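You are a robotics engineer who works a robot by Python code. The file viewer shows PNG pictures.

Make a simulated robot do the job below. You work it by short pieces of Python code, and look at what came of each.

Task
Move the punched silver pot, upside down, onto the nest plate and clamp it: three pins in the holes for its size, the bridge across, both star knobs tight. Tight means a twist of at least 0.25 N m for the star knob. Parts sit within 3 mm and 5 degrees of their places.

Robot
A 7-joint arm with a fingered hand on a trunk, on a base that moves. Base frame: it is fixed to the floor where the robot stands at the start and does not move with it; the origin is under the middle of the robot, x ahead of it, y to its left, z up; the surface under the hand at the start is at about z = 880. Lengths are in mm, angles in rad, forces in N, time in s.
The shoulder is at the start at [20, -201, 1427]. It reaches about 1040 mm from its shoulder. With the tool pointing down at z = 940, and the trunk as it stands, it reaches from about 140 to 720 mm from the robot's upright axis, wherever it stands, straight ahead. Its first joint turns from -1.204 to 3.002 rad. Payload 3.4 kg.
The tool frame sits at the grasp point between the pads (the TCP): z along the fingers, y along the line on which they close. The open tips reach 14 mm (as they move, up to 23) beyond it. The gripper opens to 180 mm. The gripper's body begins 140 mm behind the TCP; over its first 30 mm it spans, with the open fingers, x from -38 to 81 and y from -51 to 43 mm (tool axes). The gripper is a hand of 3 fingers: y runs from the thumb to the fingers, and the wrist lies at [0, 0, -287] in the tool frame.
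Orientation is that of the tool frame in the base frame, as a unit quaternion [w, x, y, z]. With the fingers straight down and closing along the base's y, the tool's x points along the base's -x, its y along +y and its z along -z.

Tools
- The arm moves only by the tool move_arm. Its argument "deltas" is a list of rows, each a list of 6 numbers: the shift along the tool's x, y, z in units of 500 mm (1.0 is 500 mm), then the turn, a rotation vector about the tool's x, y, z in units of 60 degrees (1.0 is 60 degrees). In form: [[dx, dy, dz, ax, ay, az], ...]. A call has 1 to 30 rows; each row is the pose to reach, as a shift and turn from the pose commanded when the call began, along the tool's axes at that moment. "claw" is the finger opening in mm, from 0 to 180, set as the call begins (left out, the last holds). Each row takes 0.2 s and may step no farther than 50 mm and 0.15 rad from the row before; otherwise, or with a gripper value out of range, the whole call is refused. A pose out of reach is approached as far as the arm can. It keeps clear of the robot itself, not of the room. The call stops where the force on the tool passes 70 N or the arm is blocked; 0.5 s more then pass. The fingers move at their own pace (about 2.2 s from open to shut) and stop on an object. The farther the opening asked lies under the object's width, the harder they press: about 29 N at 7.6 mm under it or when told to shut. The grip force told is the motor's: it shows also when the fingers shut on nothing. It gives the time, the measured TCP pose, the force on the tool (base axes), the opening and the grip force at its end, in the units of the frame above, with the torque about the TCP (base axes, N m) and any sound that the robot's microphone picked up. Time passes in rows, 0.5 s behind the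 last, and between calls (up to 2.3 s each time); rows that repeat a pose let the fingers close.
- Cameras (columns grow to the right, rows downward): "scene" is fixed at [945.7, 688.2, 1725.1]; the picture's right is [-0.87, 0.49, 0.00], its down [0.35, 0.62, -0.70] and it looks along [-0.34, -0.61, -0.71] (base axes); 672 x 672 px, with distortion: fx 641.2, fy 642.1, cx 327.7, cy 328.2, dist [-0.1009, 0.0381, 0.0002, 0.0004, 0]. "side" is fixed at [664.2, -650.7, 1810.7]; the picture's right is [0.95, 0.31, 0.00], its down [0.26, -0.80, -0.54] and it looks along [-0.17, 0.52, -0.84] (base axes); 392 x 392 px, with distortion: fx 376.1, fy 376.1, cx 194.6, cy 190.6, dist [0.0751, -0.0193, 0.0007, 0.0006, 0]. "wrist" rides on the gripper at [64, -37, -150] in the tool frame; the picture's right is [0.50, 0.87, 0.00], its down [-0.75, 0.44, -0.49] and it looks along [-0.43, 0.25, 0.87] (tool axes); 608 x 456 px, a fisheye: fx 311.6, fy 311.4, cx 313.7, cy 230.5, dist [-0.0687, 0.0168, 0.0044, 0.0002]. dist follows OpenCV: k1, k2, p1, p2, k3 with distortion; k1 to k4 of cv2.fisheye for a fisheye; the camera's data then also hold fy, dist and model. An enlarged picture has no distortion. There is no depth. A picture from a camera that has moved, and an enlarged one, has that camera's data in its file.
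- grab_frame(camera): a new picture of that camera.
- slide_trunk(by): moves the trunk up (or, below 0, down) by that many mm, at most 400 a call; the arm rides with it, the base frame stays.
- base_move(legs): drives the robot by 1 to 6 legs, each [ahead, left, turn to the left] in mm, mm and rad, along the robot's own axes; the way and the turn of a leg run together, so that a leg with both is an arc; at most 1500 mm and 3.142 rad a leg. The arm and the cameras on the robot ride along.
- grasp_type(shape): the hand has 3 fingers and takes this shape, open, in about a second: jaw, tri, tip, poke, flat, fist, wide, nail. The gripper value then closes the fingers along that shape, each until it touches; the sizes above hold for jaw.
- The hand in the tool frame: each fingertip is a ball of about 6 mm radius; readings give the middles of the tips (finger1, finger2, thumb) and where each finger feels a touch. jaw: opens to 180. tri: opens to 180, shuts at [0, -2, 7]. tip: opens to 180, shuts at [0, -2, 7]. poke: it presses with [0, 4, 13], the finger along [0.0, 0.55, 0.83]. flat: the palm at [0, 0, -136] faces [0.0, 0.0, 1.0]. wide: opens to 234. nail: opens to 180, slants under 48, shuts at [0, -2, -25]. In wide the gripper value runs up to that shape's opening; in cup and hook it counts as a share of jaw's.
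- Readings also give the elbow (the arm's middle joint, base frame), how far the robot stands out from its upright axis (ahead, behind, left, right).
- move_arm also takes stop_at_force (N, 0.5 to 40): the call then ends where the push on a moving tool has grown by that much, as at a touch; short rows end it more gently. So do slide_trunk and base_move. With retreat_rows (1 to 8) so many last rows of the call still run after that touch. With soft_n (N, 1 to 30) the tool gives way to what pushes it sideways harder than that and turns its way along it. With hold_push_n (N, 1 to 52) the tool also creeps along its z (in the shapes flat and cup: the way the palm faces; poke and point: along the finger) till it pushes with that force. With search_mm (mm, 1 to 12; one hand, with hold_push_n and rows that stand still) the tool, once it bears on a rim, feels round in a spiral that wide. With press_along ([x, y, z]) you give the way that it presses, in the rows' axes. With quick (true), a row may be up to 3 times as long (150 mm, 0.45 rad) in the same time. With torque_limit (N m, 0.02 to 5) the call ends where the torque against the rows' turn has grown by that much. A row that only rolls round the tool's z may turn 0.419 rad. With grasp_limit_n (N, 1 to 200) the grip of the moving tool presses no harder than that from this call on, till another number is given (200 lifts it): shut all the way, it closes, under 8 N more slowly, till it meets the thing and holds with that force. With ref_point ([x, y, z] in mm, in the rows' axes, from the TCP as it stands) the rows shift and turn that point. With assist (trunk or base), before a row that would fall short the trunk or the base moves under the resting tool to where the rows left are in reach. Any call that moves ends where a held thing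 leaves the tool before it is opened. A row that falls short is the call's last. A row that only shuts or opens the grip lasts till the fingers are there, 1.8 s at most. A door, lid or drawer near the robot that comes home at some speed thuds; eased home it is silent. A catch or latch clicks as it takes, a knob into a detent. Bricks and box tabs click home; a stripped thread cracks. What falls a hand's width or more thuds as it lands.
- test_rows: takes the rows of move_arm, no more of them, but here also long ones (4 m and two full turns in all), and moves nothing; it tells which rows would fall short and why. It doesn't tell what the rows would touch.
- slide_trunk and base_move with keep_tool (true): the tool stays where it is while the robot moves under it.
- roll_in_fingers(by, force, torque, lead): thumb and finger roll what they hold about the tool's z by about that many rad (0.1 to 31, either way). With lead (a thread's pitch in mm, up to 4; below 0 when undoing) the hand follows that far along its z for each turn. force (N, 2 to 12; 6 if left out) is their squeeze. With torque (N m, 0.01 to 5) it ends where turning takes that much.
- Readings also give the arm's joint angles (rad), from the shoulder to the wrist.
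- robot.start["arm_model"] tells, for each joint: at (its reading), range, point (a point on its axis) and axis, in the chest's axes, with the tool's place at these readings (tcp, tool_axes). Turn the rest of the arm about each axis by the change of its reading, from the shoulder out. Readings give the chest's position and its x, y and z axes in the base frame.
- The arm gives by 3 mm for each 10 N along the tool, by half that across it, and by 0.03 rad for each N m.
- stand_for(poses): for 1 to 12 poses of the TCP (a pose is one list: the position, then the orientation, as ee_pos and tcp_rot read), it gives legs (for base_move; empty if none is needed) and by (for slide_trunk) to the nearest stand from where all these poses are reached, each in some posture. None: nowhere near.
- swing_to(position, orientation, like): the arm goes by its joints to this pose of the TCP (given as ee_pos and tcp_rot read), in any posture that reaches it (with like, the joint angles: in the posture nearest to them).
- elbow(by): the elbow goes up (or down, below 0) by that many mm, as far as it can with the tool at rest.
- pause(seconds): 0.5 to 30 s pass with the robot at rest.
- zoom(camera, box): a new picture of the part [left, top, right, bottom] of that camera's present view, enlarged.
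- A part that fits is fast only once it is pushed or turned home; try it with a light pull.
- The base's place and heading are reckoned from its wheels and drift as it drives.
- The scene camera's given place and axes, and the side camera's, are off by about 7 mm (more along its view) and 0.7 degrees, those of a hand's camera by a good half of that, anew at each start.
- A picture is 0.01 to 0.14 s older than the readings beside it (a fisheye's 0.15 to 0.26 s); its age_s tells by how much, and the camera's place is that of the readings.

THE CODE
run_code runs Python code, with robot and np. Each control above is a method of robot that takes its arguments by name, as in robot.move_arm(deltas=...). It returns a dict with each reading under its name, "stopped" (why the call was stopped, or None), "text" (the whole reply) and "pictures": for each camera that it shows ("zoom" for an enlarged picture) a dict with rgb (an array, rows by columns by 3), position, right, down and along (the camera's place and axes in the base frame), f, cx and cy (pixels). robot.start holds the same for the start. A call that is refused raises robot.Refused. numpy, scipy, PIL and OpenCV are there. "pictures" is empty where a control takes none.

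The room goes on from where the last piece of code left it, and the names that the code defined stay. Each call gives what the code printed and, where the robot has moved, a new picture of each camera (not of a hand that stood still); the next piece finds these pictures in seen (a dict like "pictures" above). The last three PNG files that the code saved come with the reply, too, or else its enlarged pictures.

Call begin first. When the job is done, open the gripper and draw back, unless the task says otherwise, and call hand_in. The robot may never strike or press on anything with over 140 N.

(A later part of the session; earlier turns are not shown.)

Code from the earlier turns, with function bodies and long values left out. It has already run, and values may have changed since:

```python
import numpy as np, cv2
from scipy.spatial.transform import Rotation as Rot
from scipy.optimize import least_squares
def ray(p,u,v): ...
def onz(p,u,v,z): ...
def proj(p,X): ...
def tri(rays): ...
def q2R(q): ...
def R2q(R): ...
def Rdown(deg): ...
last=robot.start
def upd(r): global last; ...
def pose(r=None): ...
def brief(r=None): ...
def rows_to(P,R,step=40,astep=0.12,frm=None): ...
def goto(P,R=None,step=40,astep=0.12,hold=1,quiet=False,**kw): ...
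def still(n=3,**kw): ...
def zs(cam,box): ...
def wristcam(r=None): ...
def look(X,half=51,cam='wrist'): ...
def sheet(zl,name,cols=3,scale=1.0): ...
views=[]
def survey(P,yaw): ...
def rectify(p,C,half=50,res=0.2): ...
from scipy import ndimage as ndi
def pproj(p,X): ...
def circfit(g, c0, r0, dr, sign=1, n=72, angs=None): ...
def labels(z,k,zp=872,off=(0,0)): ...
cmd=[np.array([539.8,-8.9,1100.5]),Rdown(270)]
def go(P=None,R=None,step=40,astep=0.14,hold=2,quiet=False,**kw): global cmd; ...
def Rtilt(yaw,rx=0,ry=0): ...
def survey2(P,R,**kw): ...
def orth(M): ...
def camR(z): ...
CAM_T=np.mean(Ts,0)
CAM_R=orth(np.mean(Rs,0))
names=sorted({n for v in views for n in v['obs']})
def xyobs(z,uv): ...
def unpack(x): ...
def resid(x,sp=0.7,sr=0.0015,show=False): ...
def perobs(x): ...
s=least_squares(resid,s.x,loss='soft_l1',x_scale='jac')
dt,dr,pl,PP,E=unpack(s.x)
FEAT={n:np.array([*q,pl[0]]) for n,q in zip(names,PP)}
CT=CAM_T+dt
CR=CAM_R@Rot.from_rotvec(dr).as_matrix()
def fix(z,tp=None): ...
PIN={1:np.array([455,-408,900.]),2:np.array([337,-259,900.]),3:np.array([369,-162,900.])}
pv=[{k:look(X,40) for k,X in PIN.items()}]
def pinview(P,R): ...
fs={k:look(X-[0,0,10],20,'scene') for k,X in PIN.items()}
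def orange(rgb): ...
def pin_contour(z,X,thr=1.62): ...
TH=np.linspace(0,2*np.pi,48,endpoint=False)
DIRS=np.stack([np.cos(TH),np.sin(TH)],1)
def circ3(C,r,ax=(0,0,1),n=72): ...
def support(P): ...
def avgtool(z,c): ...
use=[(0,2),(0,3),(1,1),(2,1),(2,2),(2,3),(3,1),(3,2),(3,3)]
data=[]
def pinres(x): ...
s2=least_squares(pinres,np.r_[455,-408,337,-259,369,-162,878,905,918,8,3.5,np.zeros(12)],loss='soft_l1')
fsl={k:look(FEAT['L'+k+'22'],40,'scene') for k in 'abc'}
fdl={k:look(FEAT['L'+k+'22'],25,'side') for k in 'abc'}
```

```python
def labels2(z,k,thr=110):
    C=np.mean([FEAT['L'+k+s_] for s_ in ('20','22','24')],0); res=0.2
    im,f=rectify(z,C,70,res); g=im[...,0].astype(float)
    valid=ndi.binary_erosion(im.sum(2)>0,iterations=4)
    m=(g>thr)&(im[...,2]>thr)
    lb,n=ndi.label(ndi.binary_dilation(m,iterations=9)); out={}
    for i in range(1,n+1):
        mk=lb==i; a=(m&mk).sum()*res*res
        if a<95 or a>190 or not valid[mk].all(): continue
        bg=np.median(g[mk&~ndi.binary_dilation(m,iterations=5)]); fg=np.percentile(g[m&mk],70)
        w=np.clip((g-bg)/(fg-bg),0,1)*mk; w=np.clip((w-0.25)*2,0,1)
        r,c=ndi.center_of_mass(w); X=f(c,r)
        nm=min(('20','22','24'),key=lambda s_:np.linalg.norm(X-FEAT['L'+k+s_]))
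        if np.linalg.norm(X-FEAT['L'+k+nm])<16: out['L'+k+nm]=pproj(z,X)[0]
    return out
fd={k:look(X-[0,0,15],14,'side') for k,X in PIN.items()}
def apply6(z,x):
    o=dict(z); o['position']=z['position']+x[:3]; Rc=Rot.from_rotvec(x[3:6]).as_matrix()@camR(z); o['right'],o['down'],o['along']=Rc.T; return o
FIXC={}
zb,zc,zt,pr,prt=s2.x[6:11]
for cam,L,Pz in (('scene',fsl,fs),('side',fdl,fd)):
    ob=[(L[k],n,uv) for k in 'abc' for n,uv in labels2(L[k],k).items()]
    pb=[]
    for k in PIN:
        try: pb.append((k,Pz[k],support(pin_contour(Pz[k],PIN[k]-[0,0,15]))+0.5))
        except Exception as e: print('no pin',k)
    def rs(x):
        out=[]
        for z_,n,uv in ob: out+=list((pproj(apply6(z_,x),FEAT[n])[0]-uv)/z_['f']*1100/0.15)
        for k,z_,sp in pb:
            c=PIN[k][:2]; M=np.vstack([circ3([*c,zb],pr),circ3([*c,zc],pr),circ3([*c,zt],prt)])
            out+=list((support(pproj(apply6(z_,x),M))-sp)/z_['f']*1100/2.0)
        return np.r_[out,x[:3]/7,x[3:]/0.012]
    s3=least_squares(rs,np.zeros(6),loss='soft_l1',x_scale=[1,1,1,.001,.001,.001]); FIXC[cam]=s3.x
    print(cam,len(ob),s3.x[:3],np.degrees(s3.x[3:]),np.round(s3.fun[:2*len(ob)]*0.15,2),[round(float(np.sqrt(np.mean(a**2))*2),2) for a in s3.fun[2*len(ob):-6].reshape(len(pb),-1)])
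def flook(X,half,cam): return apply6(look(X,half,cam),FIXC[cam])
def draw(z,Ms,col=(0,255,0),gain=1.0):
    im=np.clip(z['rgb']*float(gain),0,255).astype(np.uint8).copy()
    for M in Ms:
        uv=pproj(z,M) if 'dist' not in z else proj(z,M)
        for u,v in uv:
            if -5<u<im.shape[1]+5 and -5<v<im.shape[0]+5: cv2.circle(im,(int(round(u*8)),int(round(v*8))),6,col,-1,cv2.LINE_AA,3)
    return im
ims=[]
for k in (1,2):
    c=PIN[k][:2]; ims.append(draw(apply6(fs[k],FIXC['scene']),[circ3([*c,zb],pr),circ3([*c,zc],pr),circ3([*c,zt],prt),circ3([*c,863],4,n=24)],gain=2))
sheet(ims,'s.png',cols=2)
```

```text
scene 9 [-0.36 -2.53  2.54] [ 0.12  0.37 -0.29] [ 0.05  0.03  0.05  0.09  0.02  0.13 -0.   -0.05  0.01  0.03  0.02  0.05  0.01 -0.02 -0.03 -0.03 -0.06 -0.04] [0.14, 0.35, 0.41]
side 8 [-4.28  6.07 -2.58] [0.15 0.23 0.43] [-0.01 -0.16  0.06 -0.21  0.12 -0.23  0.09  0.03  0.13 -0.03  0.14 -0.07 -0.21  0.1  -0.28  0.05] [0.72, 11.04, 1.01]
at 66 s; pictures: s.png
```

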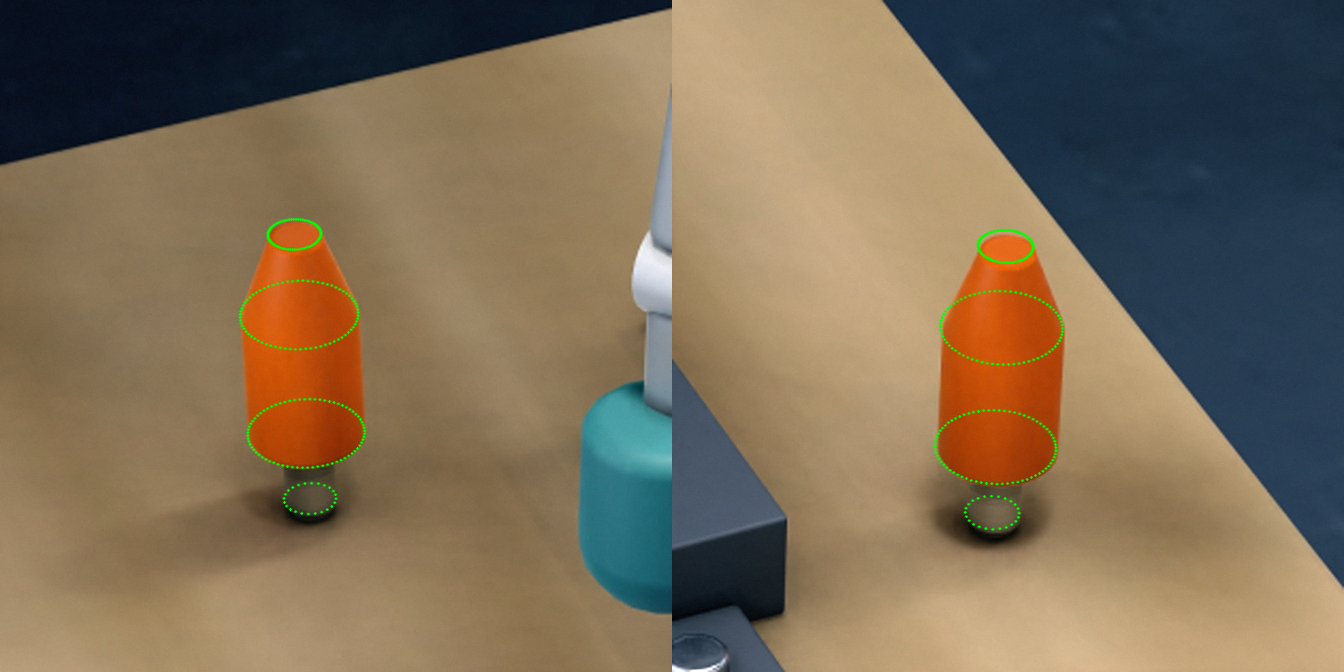

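```python
go([420,-240,1100],Rdown(120),claw=18)
go([550,0,1100],Rdown(0))
go([550,0,915],Rdown(0),hold=4)
print(last['fingertips'])
def probe(dz,f=2.0,step=1.5,**kw):
    global cmd
    n=int(np.ceil(abs(dz)/step)); d=cmd[1].T@np.array([0,0,dz])
    rows=[list(map(float,np.r_[d*(i/n)/500,0,0,0])) for i in range(1,n+1)]
    r=upd(robot.move_arm(deltas=rows,stop_at_force=f,**kw))
    if r['stopped']: cmd=[np.array([cmd[0][0],cmd[0][1],pose()[0][2]]),cmd[1]]
    else: cmd=[cmd[0]+[0,0,dz],cmd[1]]
    brief(r); return r
r=probe(-28,2.0,1.0); print(r['text'])
zz=flook([550,0,900],35,'scene'); zz2=flook([550,0,900],22,'side')
p,R=pose(); tips=np.array(last['fingertips'])@R.T+p
sheet([draw(zz,[circ3(t,6,zz['along'],24) for t in tips],gain=2),draw(zz2,[circ3(t,6,zz2['along'],24) for t in tips],gain=1.5)],'s.png',cols=2)
```

```text
t 69.2 p [ 420.3 -240.9 1101.8] rot [ -0.28  -0.14 119.9 ] F [-0.8, -0.1, -0.1] T [0.01, -0.01, 0.01] w 17.1 gf 0.1 stop None
   err [ 0.3 -0.9  1.8] [-0.02 -0.26 -0.1 ]
t 73.0 p [ 550.1   -1.7 1100.8] rot [-0.23 -0.11 -0.11] F [0.2, -1.2, -0.3] T [0.01, 0.01, 0.02] w 17.1 gf 0.1 stop None
   err [ 0.1 -1.7  0.8] [-0.23 -0.11 -0.11]
t 74.8 p [552.4  -0.  918.3] rot [-0.34 -0.11  0.  ] F [-0.4, 0.9, -0.9] T [0.0, 0.0, -0.01] w 17.1 gf 0.0 stop None
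   err [2.4 0.  3.3] [-0.34 -0.11  0.  ]
[[13.0, 7.5, 6.5], [-12.9, 8.0, 7.0], [-0.3, -15.4, 8.1]]
t 79.9 p [551.6  -3.  894.5] rot [-0.34 -0.11  0.  ] F [-0.5, -0.8, 1.2] T [-0.01, 0.0, -0.01] w 20.6 gf 0.0 stop stopped in row 23: the force on the tool changed by as much as was asked; the commanded pose now lies on the row's line, as far along as the tool got
clock: 79.9
ee_pos: [551.6, -3.0, 894.5]
tcp_rot: [0.001, 0.0, 1.0, -0.003]
wrist_force: [-0.5, -0.8, 1.2]
torque: [-0.01, 0.0, -0.01]
gripper_width: 20.6
gripper_force: 0.0
shape: jaw
fingertips: [[13.0, 7.5, 6.5], [-12.9, 8.0, 7.0], [-0.3, -16.5, 7.2]]
joint angles: [1.258, 0.314, -1.693, 1.201, -1.789, 1.267, 2.512]
elbow: [378.5, -290.9, 1297.9]
joints allow a turn about the tool's z of: [0.524, -5.411]
trunk travel left (down, up): [-523.0, 19.0]
robot x, y, heading: [-1.2, 2.1, 0.002]
stands out: [659.0, 256.0, 239.0, 370.0]
chest position: [6.0, -3.8, 1416.6]
chest axes: [[1.0, 0.0, -0.0036], [0.0, 1.0, 0.0027], [0.0036, -0.0027, 1.0]]
stopped in row 23: the force on the tool changed by as much as was asked; the commanded pose now lies on the row's line, as far along as the tool got
at 80 s; pictures: scene, wrist, side, s.png
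```

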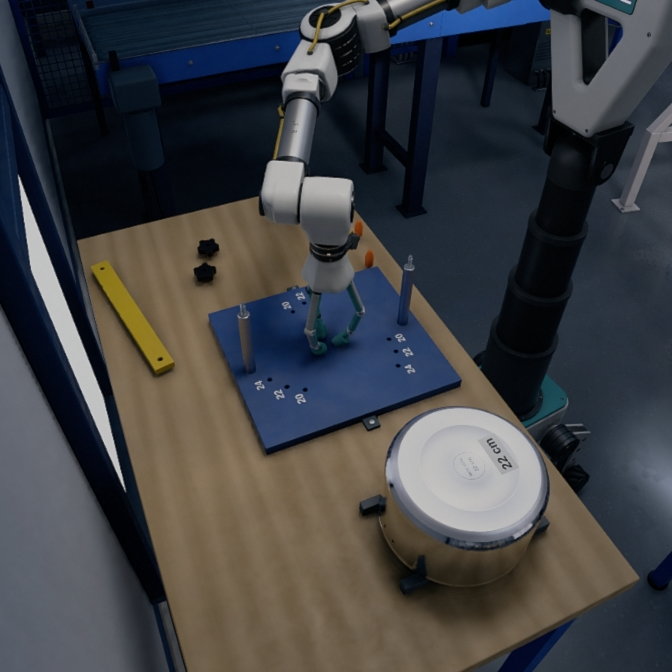

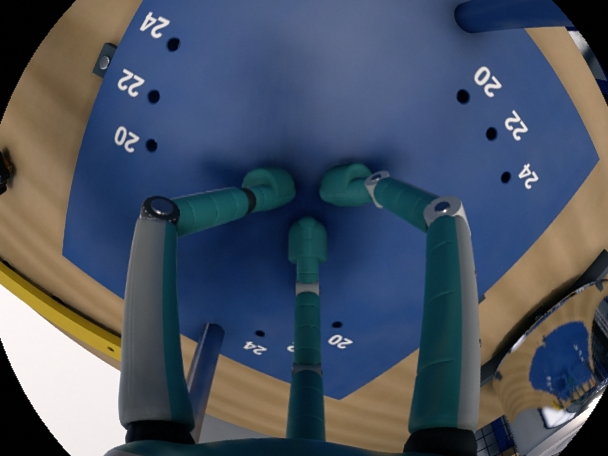

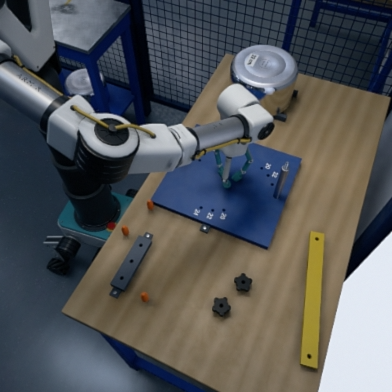

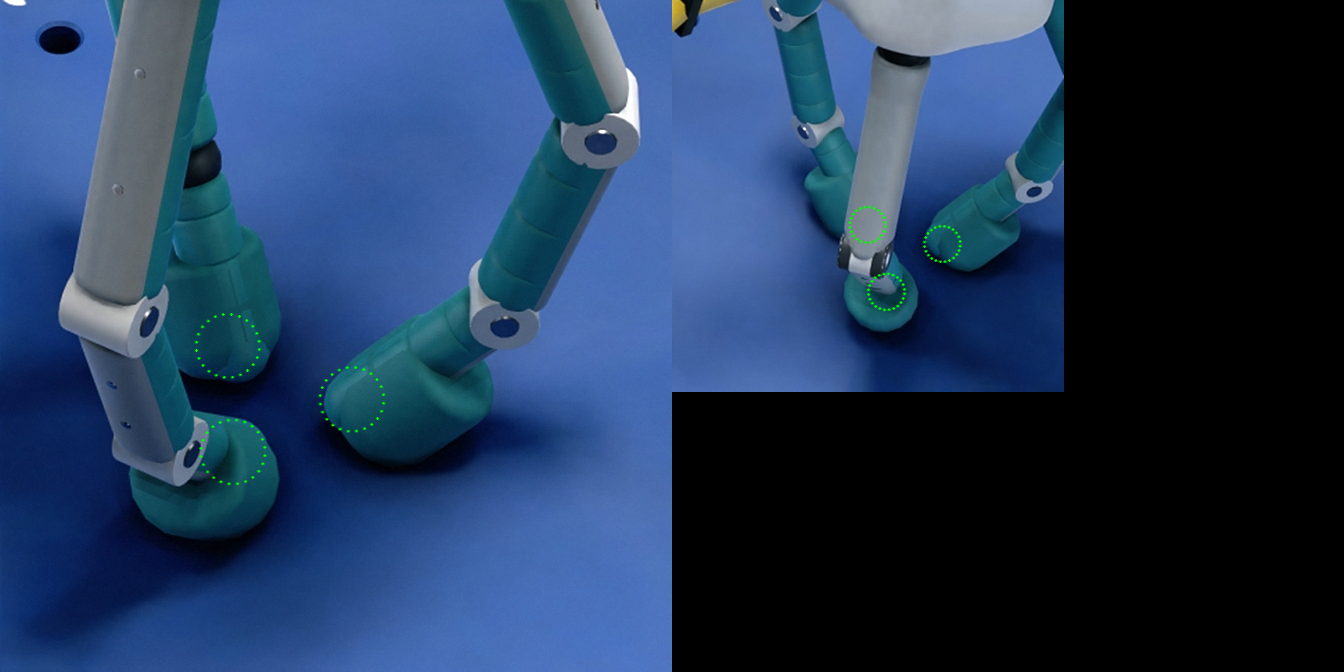

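```python
cmd[0][2]=893.5
go([550,0,960],step=20,quiet=True)
go([500,-200,1000],claw=46,quiet=True)
go([*PIN[1][:2],1000],quiet=True)
go([*PIN[1][:2],935],hold=4)
def pinM(c,ax=(0,0,1)):
    # c = centre of the body's underside
    ax=np.array(ax,float); ax/=np.linalg.norm(ax); c=np.array(c,float)
    return np.vstack([circ3(c,pr,ax),circ3(c+ax*(zc-zb),pr,ax),circ3(c+ax*(zt-zb),prt,ax)])
def pin_rel(k,show=True):
    z_=fix(look(PIN[k]-[0,0,15],45),(cmd[0],cmd[1])); sp=support(pin_contour(z_,PIN[k]-[0,0,15]))+0.5
    s_=least_squares(lambda x:np.r_[(support(pproj(z_,pinM(x)))-sp)/2,(x[2]-zb)/0.7],[*PIN[k][:2],zb],loss='soft_l1')
    print('pin (cmd frame)',s_.x,'minus cmd',s_.x[:2]-cmd[0][:2],'rms px',np.sqrt(np.mean(s_.fun**2))*2)
    return s_.x,z_
x,z_=pin_rel(1)
def tipsM(zz,p=None):
    tips=np.array(last['fingertips'])@cmd[1].T+(cmd[0] if p is None else p); return [circ3(t,6,zz['along'],24) for t in tips]
zz=flook(cmd[0]-[0,0,30],32,'scene'); zw=fix(look(cmd[0]-[0,0,10],80),(cmd[0],cmd[1]))
sheet([draw(zw,[pinM(x)]+tipsM(zw)),draw(zz,tipsM(zz),gain=2)],'s.png',cols=2)
```

```text
t 87.0 p [ 451.7 -410.   937.8] rot [-0.34 -0.11  0.  ] F [0.6, -0.1, 0.0] T [0.01, -0.02, -0.01] w 45.1 gf 0.0 stop None
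   err [ 3.05 -1.91  2.8 ] [-0.34 -0.11  0.  ]
pin (cmd frame) [ 447.59 -407.6   871.51] minus cmd [-1.06  0.49] rms px 1.5591887453713351
at 87 s; pictures: scene, wrist, side, s.png
```

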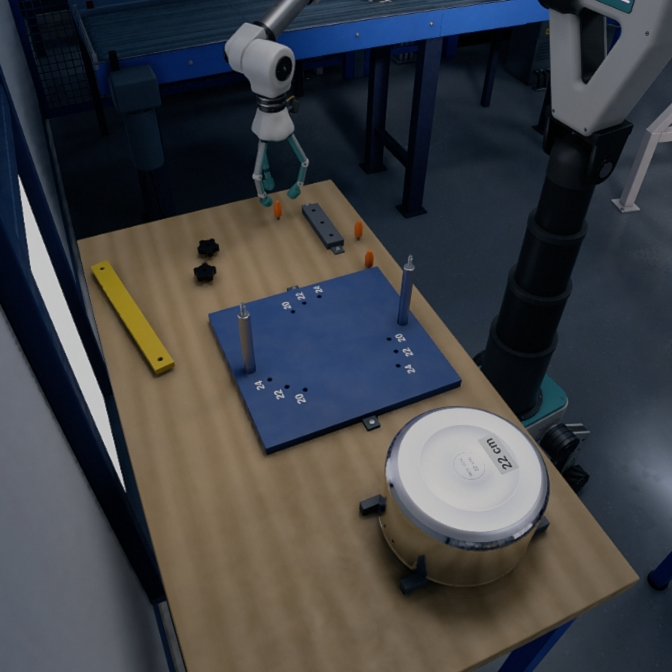

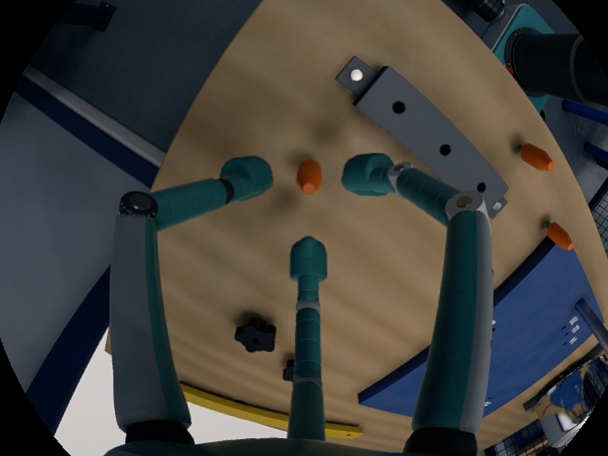

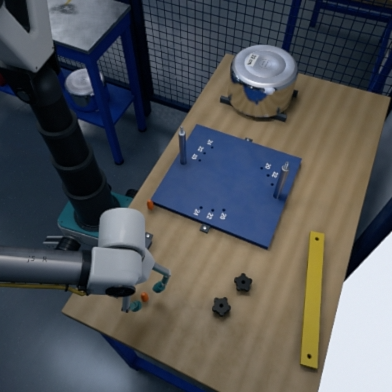

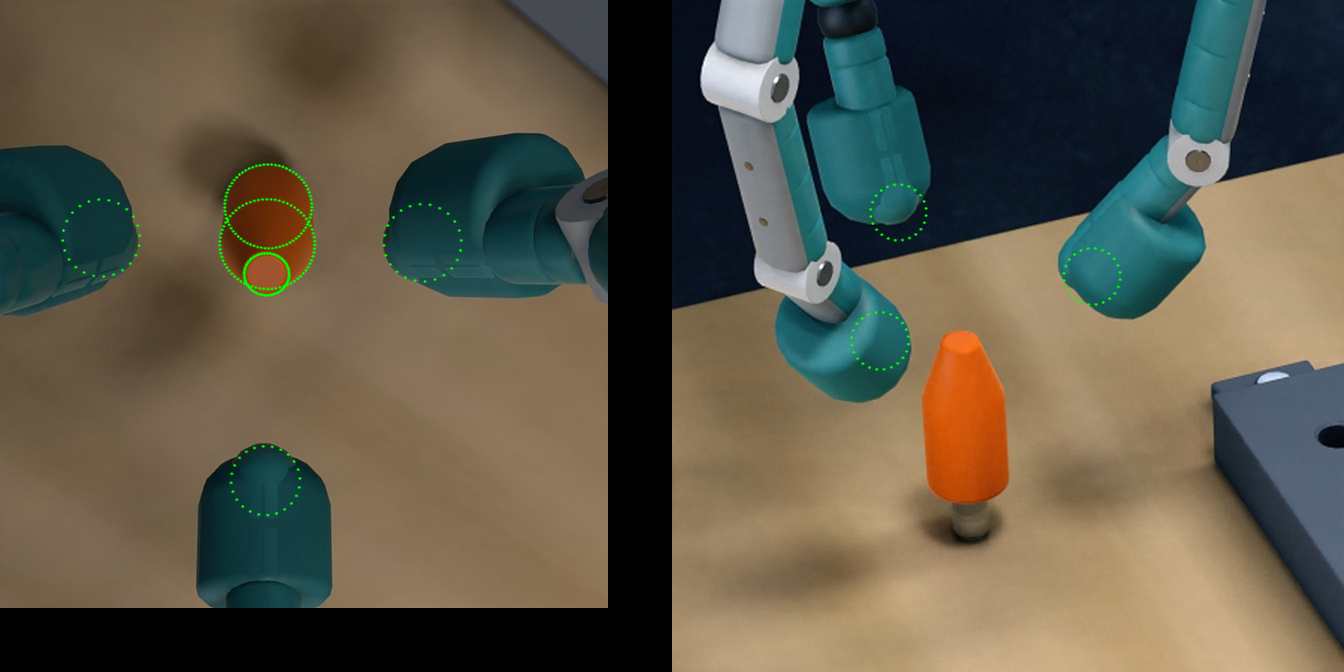

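```python
def pin_rel(guess,zs_=3.0,half=45):
    g=np.array(guess,float)
    z_=fix(look(g+[0,0,18],half),(cmd[0],cmd[1])); sp=support(pin_contour(z_,g+[0,0,18]))+0.5
    s_=least_squares(lambda x:np.r_[(support(pproj(z_,pinM(x)))-sp)/2,(x[2]-g[2])/zs_],g,loss='soft_l1')
    print('pin (cmd frame)',s_.x,'minus cmd',s_.x-cmd[0],'rms px',round(np.sqrt(np.mean(s_.fun**2))*2,2))
    return s_.x,z_
go([x[0],x[1],895],step=8,hold=4)
x,z_=pin_rel(x)
zz=flook(cmd[0]-[0,0,10],32,'scene'); zw=fix(look(cmd[0]-[0,0,10],80),(cmd[0],cmd[1]))
sheet([draw(zw,[pinM(x)]+tipsM(zw)),draw(zz,tipsM(zz),gain=2)],'s.png',cols=2)
```

```text
t 89.1 p [ 450.3 -409.4  896.3] rot [-0.23 -0.11  0.  ] F [-0.7, 0.1, 0.2] T [-0.02, 0.01, -0.02] w 45.1 gf 0.0 stop None
   err [ 2.71 -1.8   1.3 ] [-0.23 -0.11  0.  ]
Traceback (most recent call last):
  File "code17", line 9, in <module>
    x,z_=pin_rel(x)
         ~~~~~~~^^^
  File "code17", line 4, in pin_rel
    z_=fix(look(g+[0,0,18],half),(cmd[0],cmd[1])); sp=support(pin_contour(z_,g+[0,0,18]))+0.5
                                                              ~~~~~~~~~~~^^^^^^^^^^^^^^^
  File "code13", line 10, in pin_contour
    i=min([i for i in range(n) if ar[i]>800],key=lambda i:np.hypot(cs[i][1]-uv[0],cs[i][0]-uv[1]))
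ValueError: min() iterable argument is empty
at 89 s; pictures: scene, wrist, side, 144_zoom.png
```

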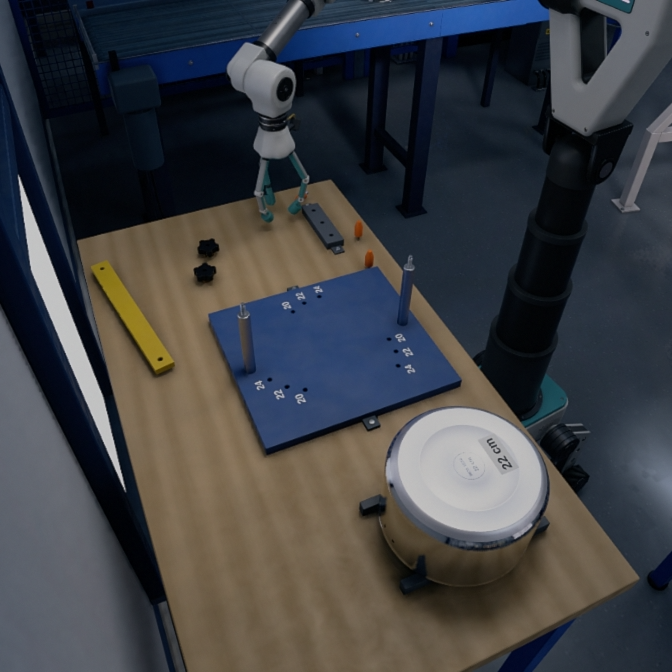

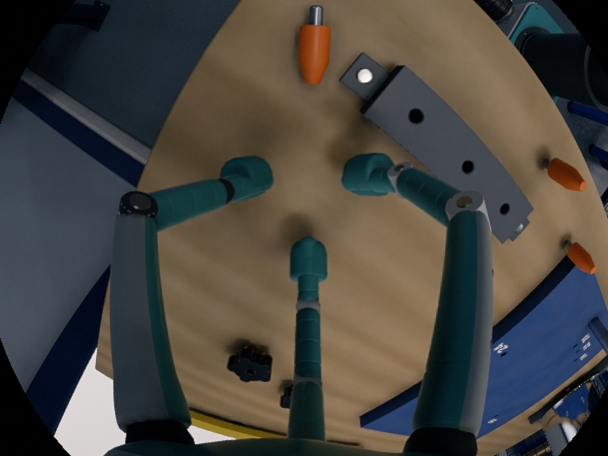

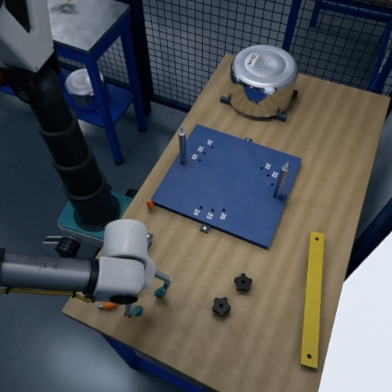

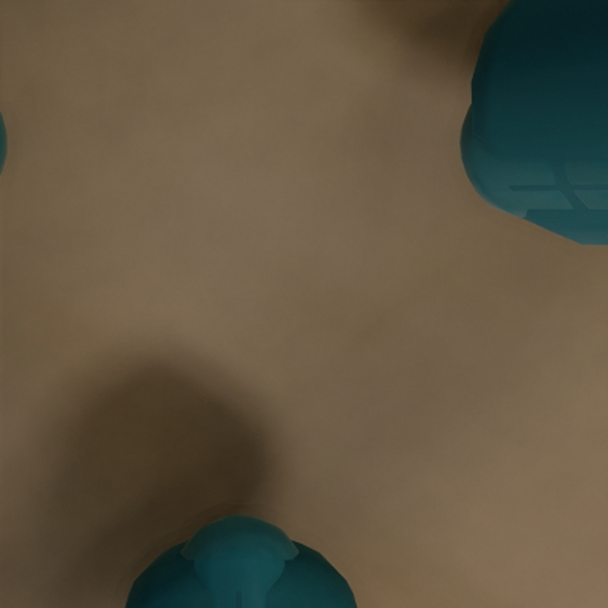

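```python
print(last['text'])
w=robot.grab_frame(camera='wrist')['pictures']['wrist']
wf=fix(w)
a=onz(wf,313,82,871); b=onz(wf,317,6,871); print(a,b,np.linalg.norm(a-b))
c=(a+b)/2
z1=fix(look(c,70)); z2=flook(c,35,'side'); z3=flook(c,45,'scene')
sheet([z1,z2,z3],'s.png')
```

```text
clock: 89.1
ee_pos: [450.3, -409.4, 896.3]
tcp_rot: [0.001, 0.0, 1.0, -0.002]
wrist_force: [-0.7, 0.1, 0.2]
mean force: [-0.41, 0.04, 0.08]
torque: [-0.02, 0.01, -0.02]
gripper_width: 45.1
gripper_force: 0.0
shape: jaw
fingertips: [[24.9, 15.0, 7.2], [-25.1, 15.2, 6.8], [0.4, -28.5, 8.5]]
joint angles: [1.222, 1.22, -1.726, 1.567, -1.716, 1.087, 1.967]
elbow: [171.7, -551.5, 1357.1]
joints allow a turn about the tool's z of: [1.047, -4.887]
trunk travel left (down, up): [-523.0, 19.0]
robot x, y, heading: [-1.1, 2.1, 0.002]
stands out: [529.0, 256.0, 239.0, 627.0]
chest position: [3.9, -8.9, 1416.9]
chest axes: [[1.0, 0.0, -0.0025], [0.0, 1.0, 0.0059], [0.0025, -0.0059, 1.0]]
[ 388.31 -438.77  871.  ] [ 345.41 -460.75  871.  ] 48.19487860728891
at 89 s; pictures: none, as the robot has not moved
```

View /workdir/runs/start0/s.png

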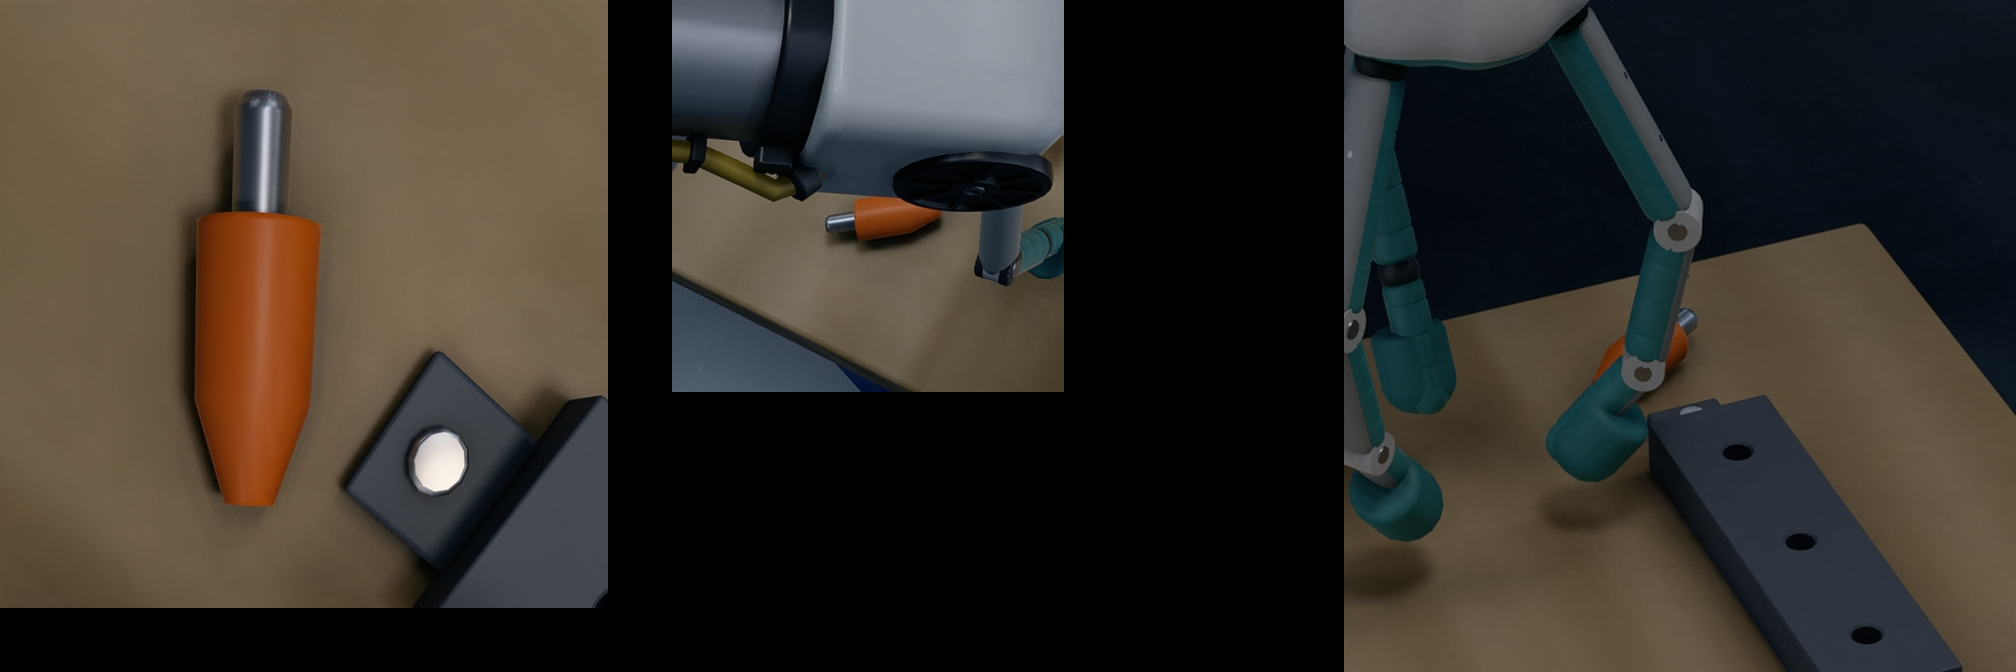

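```python
LY=(a.copy(),b.copy())
go([cmd[0][0],cmd[0][1],990],step=15,quiet=True)
go([*PIN[2][:2],990],claw=56,quiet=True,step=30)
go([*PIN[2][:2],945],hold=4,step=10)
x,z_=pin_rel([*PIN[2][:2],zb],1.0)
zz=flook(cmd[0]-[0,0,30],36,'scene'); zw=fix(look(cmd[0]-[0,0,10],80),(cmd[0],cmd[1]))
sheet([draw(zw,[pinM(x)]+tipsM(zw)),draw(zz,tipsM(zz),gain=2)],'s1.png',cols=2)
```

```text
t 95.1 p [ 331.  -258.1  946.9] rot [-0.23 -0.11  0.  ] F [-0.6, 0.9, -0.1] T [0.0, 0.0, -0.02] w 54.8 gf 0.0 stop None
   err [ 2.49 -1.54  1.9 ] [-0.23 -0.11  0.  ]
pin (cmd frame) [ 325.99 -254.81  873.47] minus cmd [ -2.52   1.75 -71.53] rms px 0.79
at 95 s; pictures: scene, wrist, side, s1.png
```

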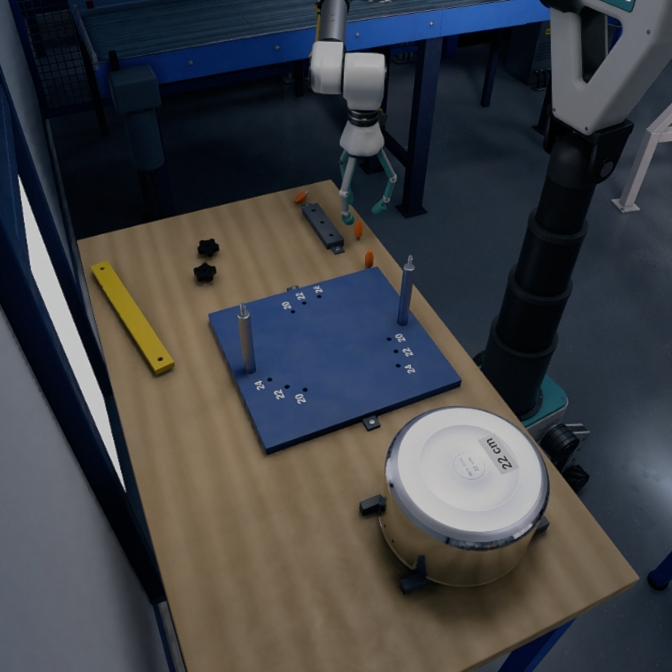

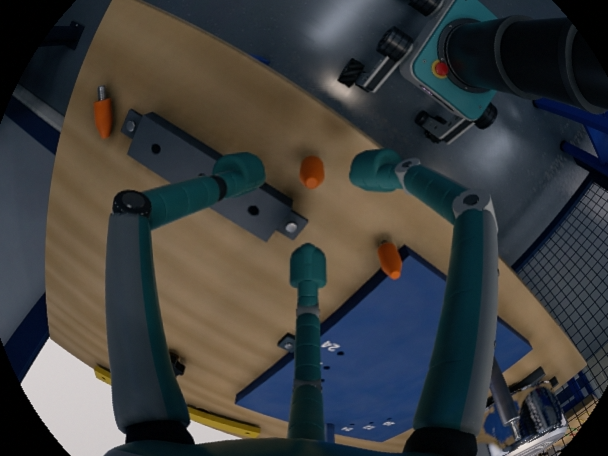

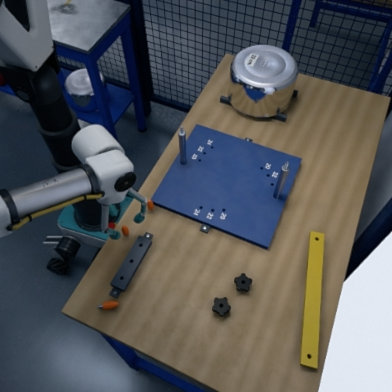

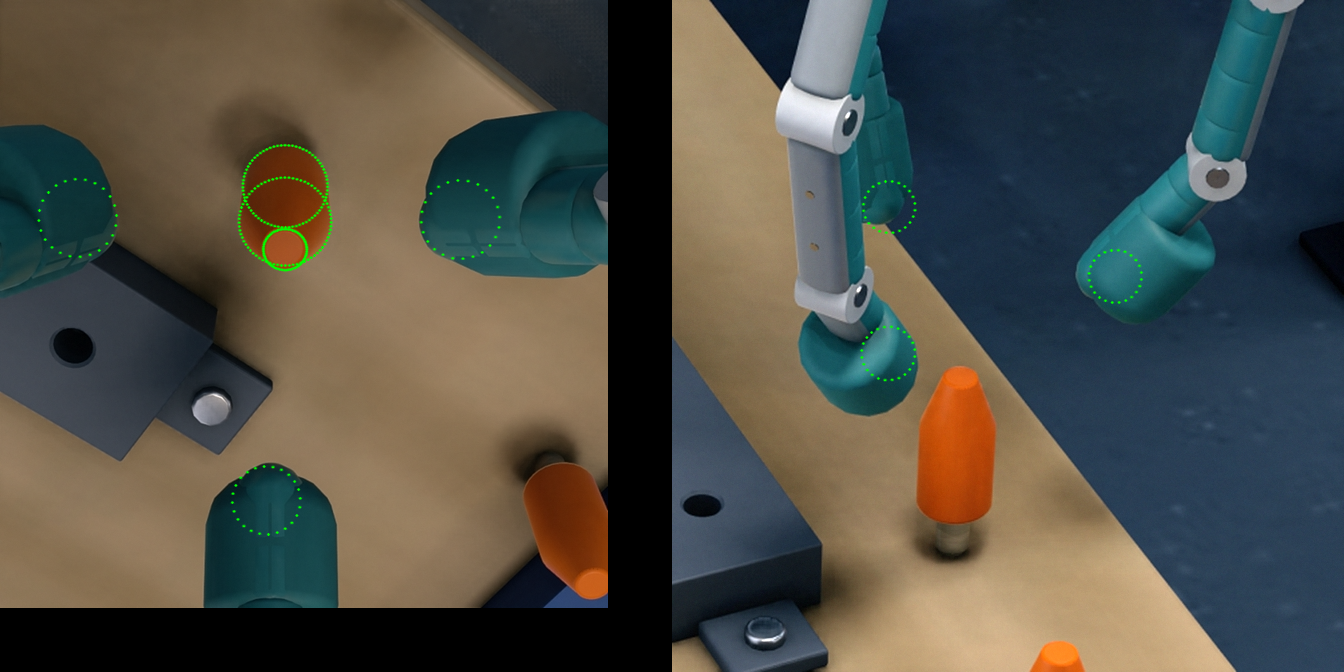

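```python
cmd[0]=cmd[0]+[2.5,-1.7,1.7]
def descend_watch(k,ztar,stepz=2.5):
    X=np.array([*PIN[k][:2],zb]); ok=True
    while cmd[0][2]>ztar+0.01:
        go([cmd[0][0],cmd[0][1],max(ztar,cmd[0][2]-stepz)],hold=1,quiet=True)
        z_=fix(look(X+[0,0,18],45),(cmd[0],cmd[1]))
        try: sp=support(pin_contour(z_,X+[0,0,18]))+0.5
        except Exception: print('pin not seen'); return False
        s_=least_squares(lambda x:np.r_[(support(pproj(z_,pinM(x)))-sp)/2,(x[2]-zb)/1.0],X,loss='soft_l1')
        rms=np.sqrt(np.mean(s_.fun**2))*2
        print(round(cmd[0][2],1),s_.x-X,round(rms,2),pose()[0]-cmd[0],last['wrist_force'])
        if np.linalg.norm((s_.x-X)[:2])>2 or rms>3: return False
    return True
go([*PIN[2][:2],932],hold=2,step=5)
print(descend_watch(2,897))
x,z_=pin_rel([*PIN[2][:2],zb],1.0)
zz=flook(cmd[0]-[0,0,10],36,'scene'); zw=fix(look(cmd[0]-[0,0,10],80),(cmd[0],cmd[1]))
sheet([draw(zw,[pinM(x)]+tipsM(zw)),draw(zz,tipsM(zz),gain=2)],'s2.png',cols=2)
```

```text
t 96.7 p [ 327.9 -257.9  931.6] rot [-0.23 -0.11 -0.11] F [0.6, -0.3, 0.1] T [-0.02, 0.04, 0.01] w 54.8 gf 0.1 stop None
   err [-0.61 -1.34 -0.4 ] [-0.23 -0.11 -0.11]
929.5 [ 0.96  0.23 -1.63] 0.8 [-0.31  0.76 -0.9 ] [-0.8, -0.6, 0.5]
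927.0 [ 0.81  0.8  -0.62] 0.71 [-1.01  0.06 -0.3 ] [0.3, 0.8, -0.1]
924.5 [ 1.01 -0.37 -1.27] 0.77 [-0.21  0.46 -0.4 ] [-0.6, -0.6, -0.1]
922.0 [ 1.22 -0.81 -1.87] 0.87 [-2.41  0.36  0.9 ] [-0.5, 0.1, -0.3]
919.5 [ 1.35 -0.84 -0.78] 0.75 [-2.21  0.46 -0.7 ] [-0.3, -0.7, 0.3]
917.0 [ 1.15 -0.24 -1.36] 0.82 [-0.31  0.26 -0.4 ] [0.1, -0.2, -0.7]
914.5 [ 0.8  -0.27 -1.89] 0.94 [-0.41  0.86 -0.7 ] [0.7, -0.7, -0.6]
912.0 [ 1.07 -0.29 -0.8 ] 0.81 [-0.41 -1.54 -1.7 ] [1.1, 0.4, -0.3]
909.5 [ 0.86  0.43 -1.92] 0.94 [-0.21 -0.74  0.1 ] [-0.9, -1.0, 1.0]
907.0 [ 0.24 -0.1  -2.14] 1.03 [-0.11  0.26 -0.2 ] [-0.4, 0.7, -0.5]
904.5 [ 1.16 -0.1  -1.28] 0.83 [-1.71 -0.84  0.  ] [0.8, 0.3, -0.4]
902.0 [ 1.12 -0.47 -2.62] 1.1 [-1.41 -0.34  0.5 ] [-0.2, 0.1, 0.4]
899.5 [ 0.84 -1.19 -0.41] 0.74 [-1.11  1.26 -0.5 ] [0.2, 0.4, 0.3]
897.0 [ 0.61 -0.66 -1.86] 0.91 [-2.11  0.76  0.6 ] [-0.2, 0.6, -0.4]
True
pin (cmd frame) [ 329.11 -257.22  873.29] minus cmd [  0.6   -0.66 -23.71] rms px 0.88
at 105 s; pictures: scene, wrist, side, s2.png
```

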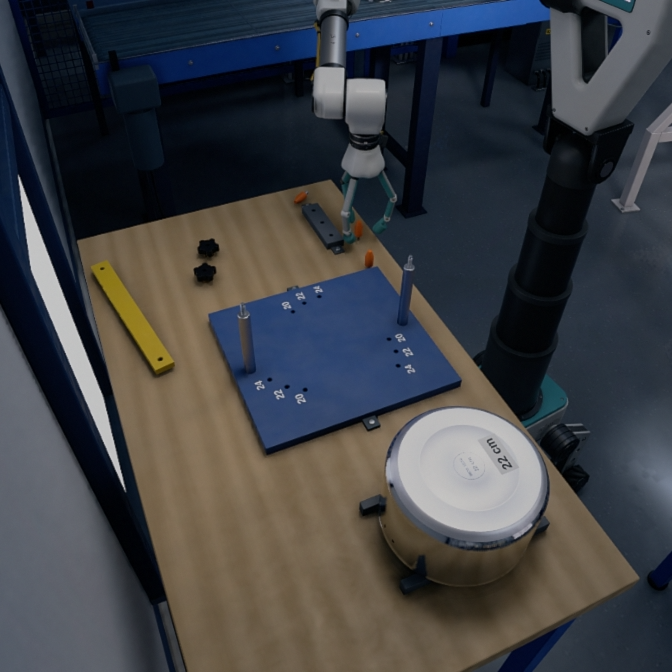

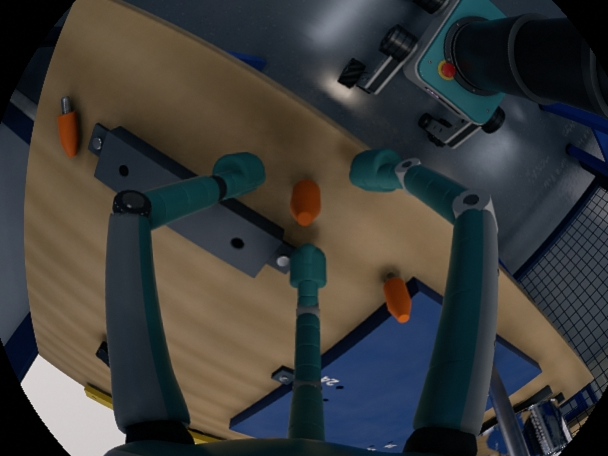

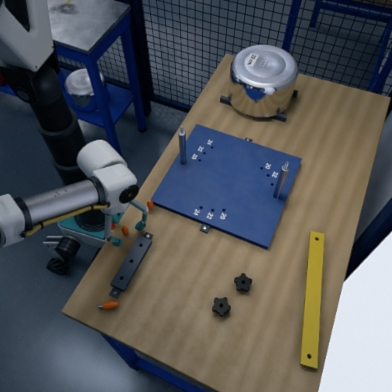

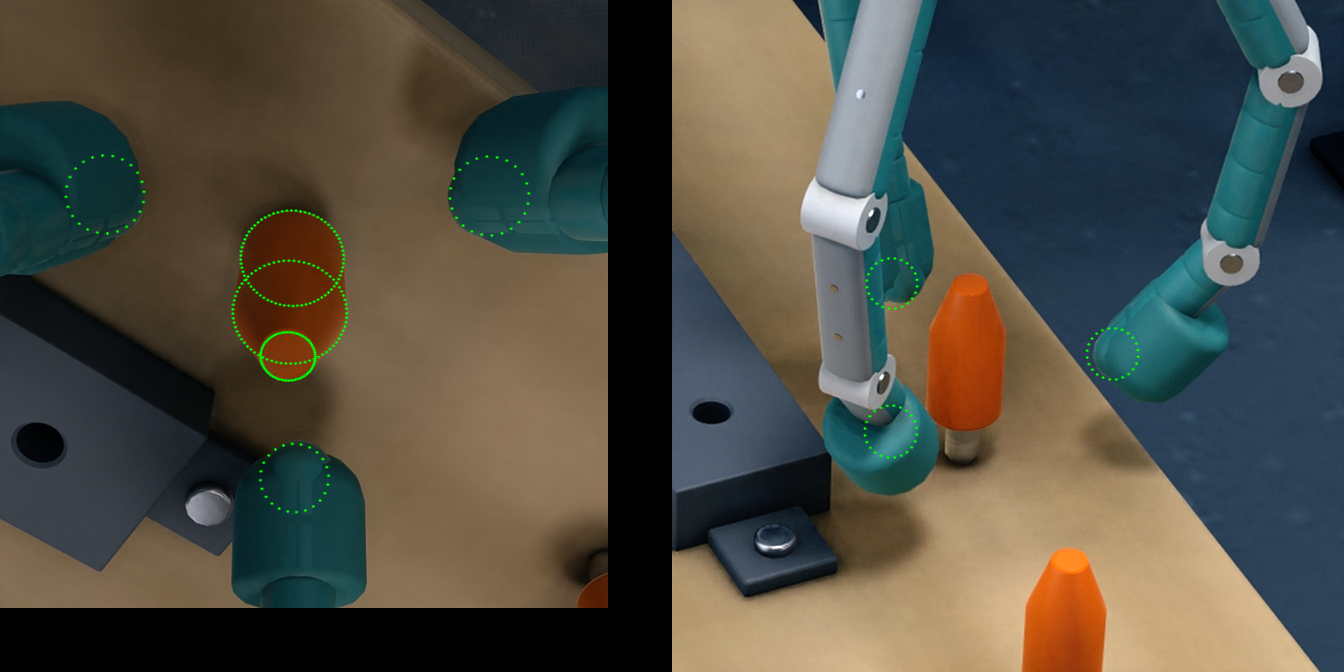

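```python
go(cmd[0]+[0.6,-0.5,0],claw=26,hold=4)
x,z_=pin_rel([*PIN[2][:2],zb],2.0)
print(last['fingertips'])
if np.linalg.norm((x-cmd[0])[:2])<1.3:
    r=still(6,claw=0,grasp_limit_n=6); brief(); print(last['fingertips'])
    r=still(4,claw=0,grasp_limit_n=18); print(r['text'])
zz=flook(cmd[0]-[0,0,10],30,'scene'); zw=fix(look(cmd[0]-[0,0,10],60),(cmd[0],cmd[1]))
sheet([draw(zw,[pinM(x)]+tipsM(zw)),draw(zz,tipsM(zz),gain=2)],'s3.png',cols=2)
```

```text
t 107.1 p [ 329.  -258.2  896.1] rot [-0.23 -0.11  0.  ] F [0.0, -0.4, 0.9] T [0.01, 0.01, -0.02] w 26.7 gf 0.1 stop None
   err [-0.11 -1.14 -0.9 ] [-0.23 -0.11  0.  ]
pin (cmd frame) [ 329.62 -256.36  874.41] minus cmd [  0.51   0.7  -22.59] rms px 1.16
[[16.7, 10.0, 6.8], [-16.7, 10.9, 6.1], [-0.7, -18.6, 7.4]]
t 109.1 p [ 329.  -258.1  896. ] rot [-0.23 -0.11  0.  ] F [-0.6, -0.1, 0.1] T [0.02, -0.01, -0.03] w 15.6 gf 6.0 stop None
[[10.6, 6.9, 6.6], [-11.4, 6.1, 6.8], [-0.2, -13.9, 7.2]]
clock: 110.0
ee_pos: [329.0, -258.1, 896.1]
tcp_rot: [0.001, 0.0, 1.0, -0.002]
wrist_force: [-0.1, 0.7, -0.3]
mean force: [-0.22, 0.03, -0.08]
torque: [0.03, 0.04, 0.02]
gripper_width: 16.7
gripper_force: 18.4
shape: jaw
fingertips: [[10.6, 6.9, 6.6], [-10.1, 6.4, 6.1], [0.0, -12.1, 6.5]]
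touch: [[7.8, 5.0, 6.8], [-7.3, 3.9, 7.3], [-0.2, -9.4, 6.3]]
joint angles: [1.183, 1.155, -1.789, 2.058, -2.018, 1.161, 2.588]
elbow: [186.9, -540.8, 1341.6]
joints allow a turn about the tool's z of: [0.349, -5.76]
trunk travel left (down, up): [-523.0, 19.0]
robot x, y, heading: [-1.1, 2.1, 0.002]
stands out: [438.0, 256.0, 239.0, 623.0]
chest position: [2.7, -6.3, 1419.0]
chest axes: [[1.0, 0.0, -0.0021], [0.0, 1.0, 0.0051], [0.0021, -0.0051, 1.0]]
at 110 s; pictures: scene, wrist, side, s3.png
```

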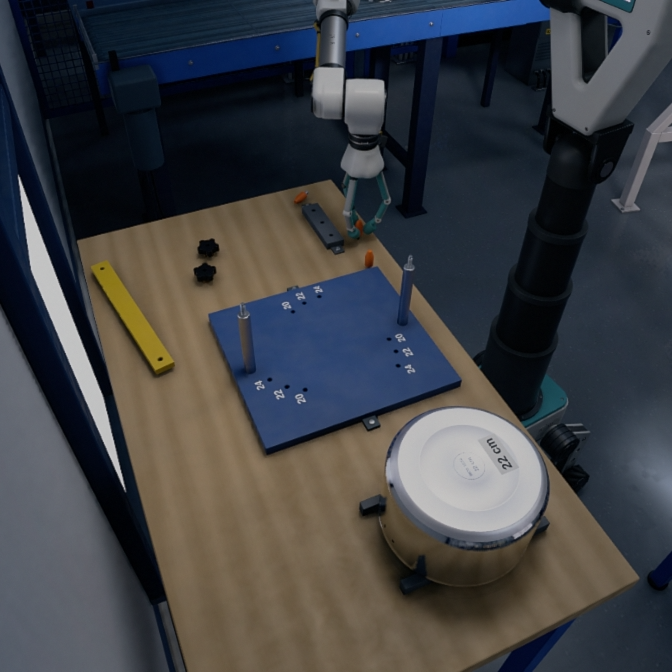

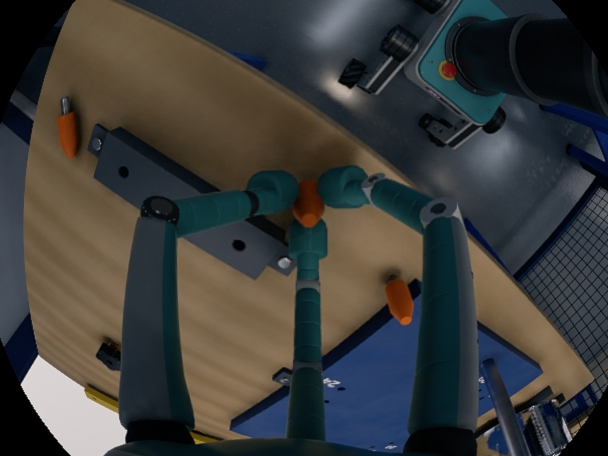

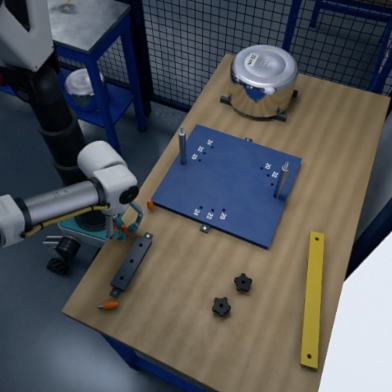

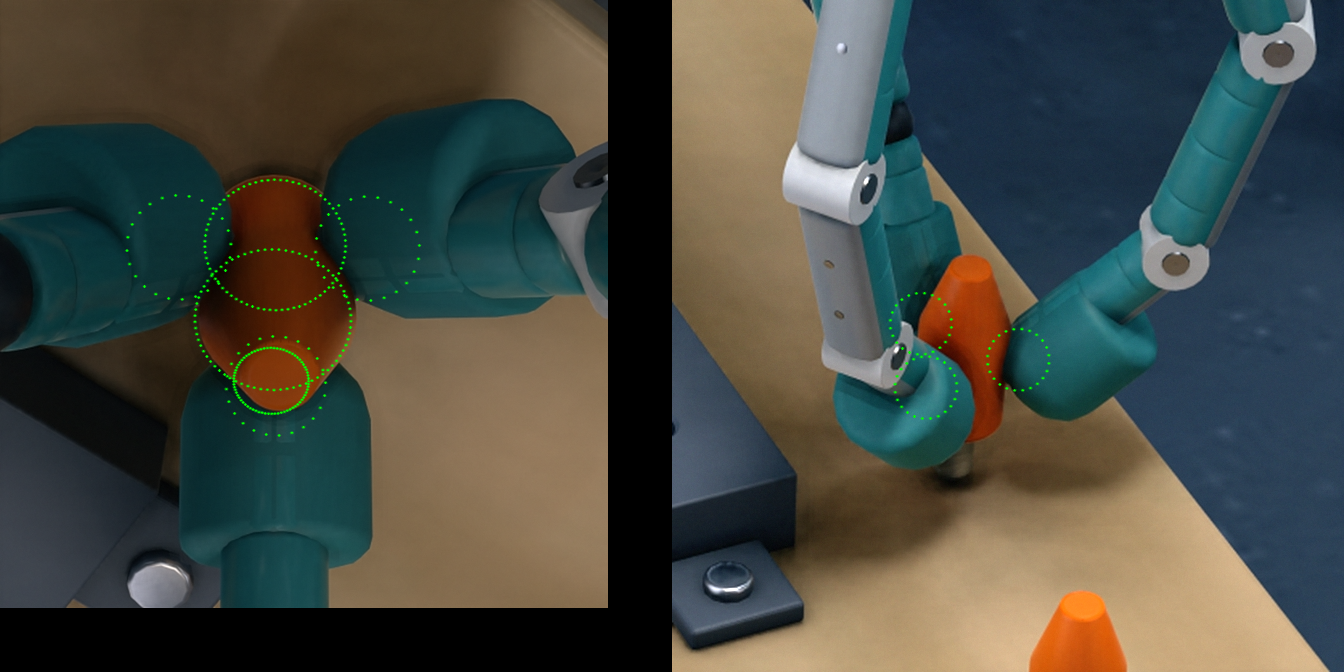

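```python
go(cmd[0]+[0,0,24],step=8,quiet=True)
go([cmd[0][0],cmd[0][1],1100],quiet=True,step=30)
go([*FEAT['Hc'][:2],1100],Rdown(-12),step=35)
print(last['joint angles'],last.get('touch'))
SN=np.array([402,20,1030.]); SF=np.array([700,-12,1030.])
st={(n,c):flook(X-[0,0,10],18 if c=='scene' else 12,c) for n,X in (('N',SN),('F',SF)) for c in ('scene','side')}
sheet([cv2.resize(v['rgb'],(672,672)) for v in st.values()],'s4.png',cols=2)
```

```text
t 116.6 p [ 657.2   53.7 1100.8] rot [ -0.11  -0.34 -12.06] F [-1.2, 0.6, 0.2] T [0.0, 0.0, 0.0] w 15.9 gf 17.4 stop None
   err [-2.73  1.22  0.8 ] [-0.15 -0.33 -0.06]
[1.539, 0.08, -1.574, 0.798, -1.599, 1.541, 2.498] [[8.4, 4.3, 7.0], [-7.7, 4.6, 7.8], [1.2, -9.7, 5.6]]
at 117 s; pictures: scene, wrist, side, s4.png
```

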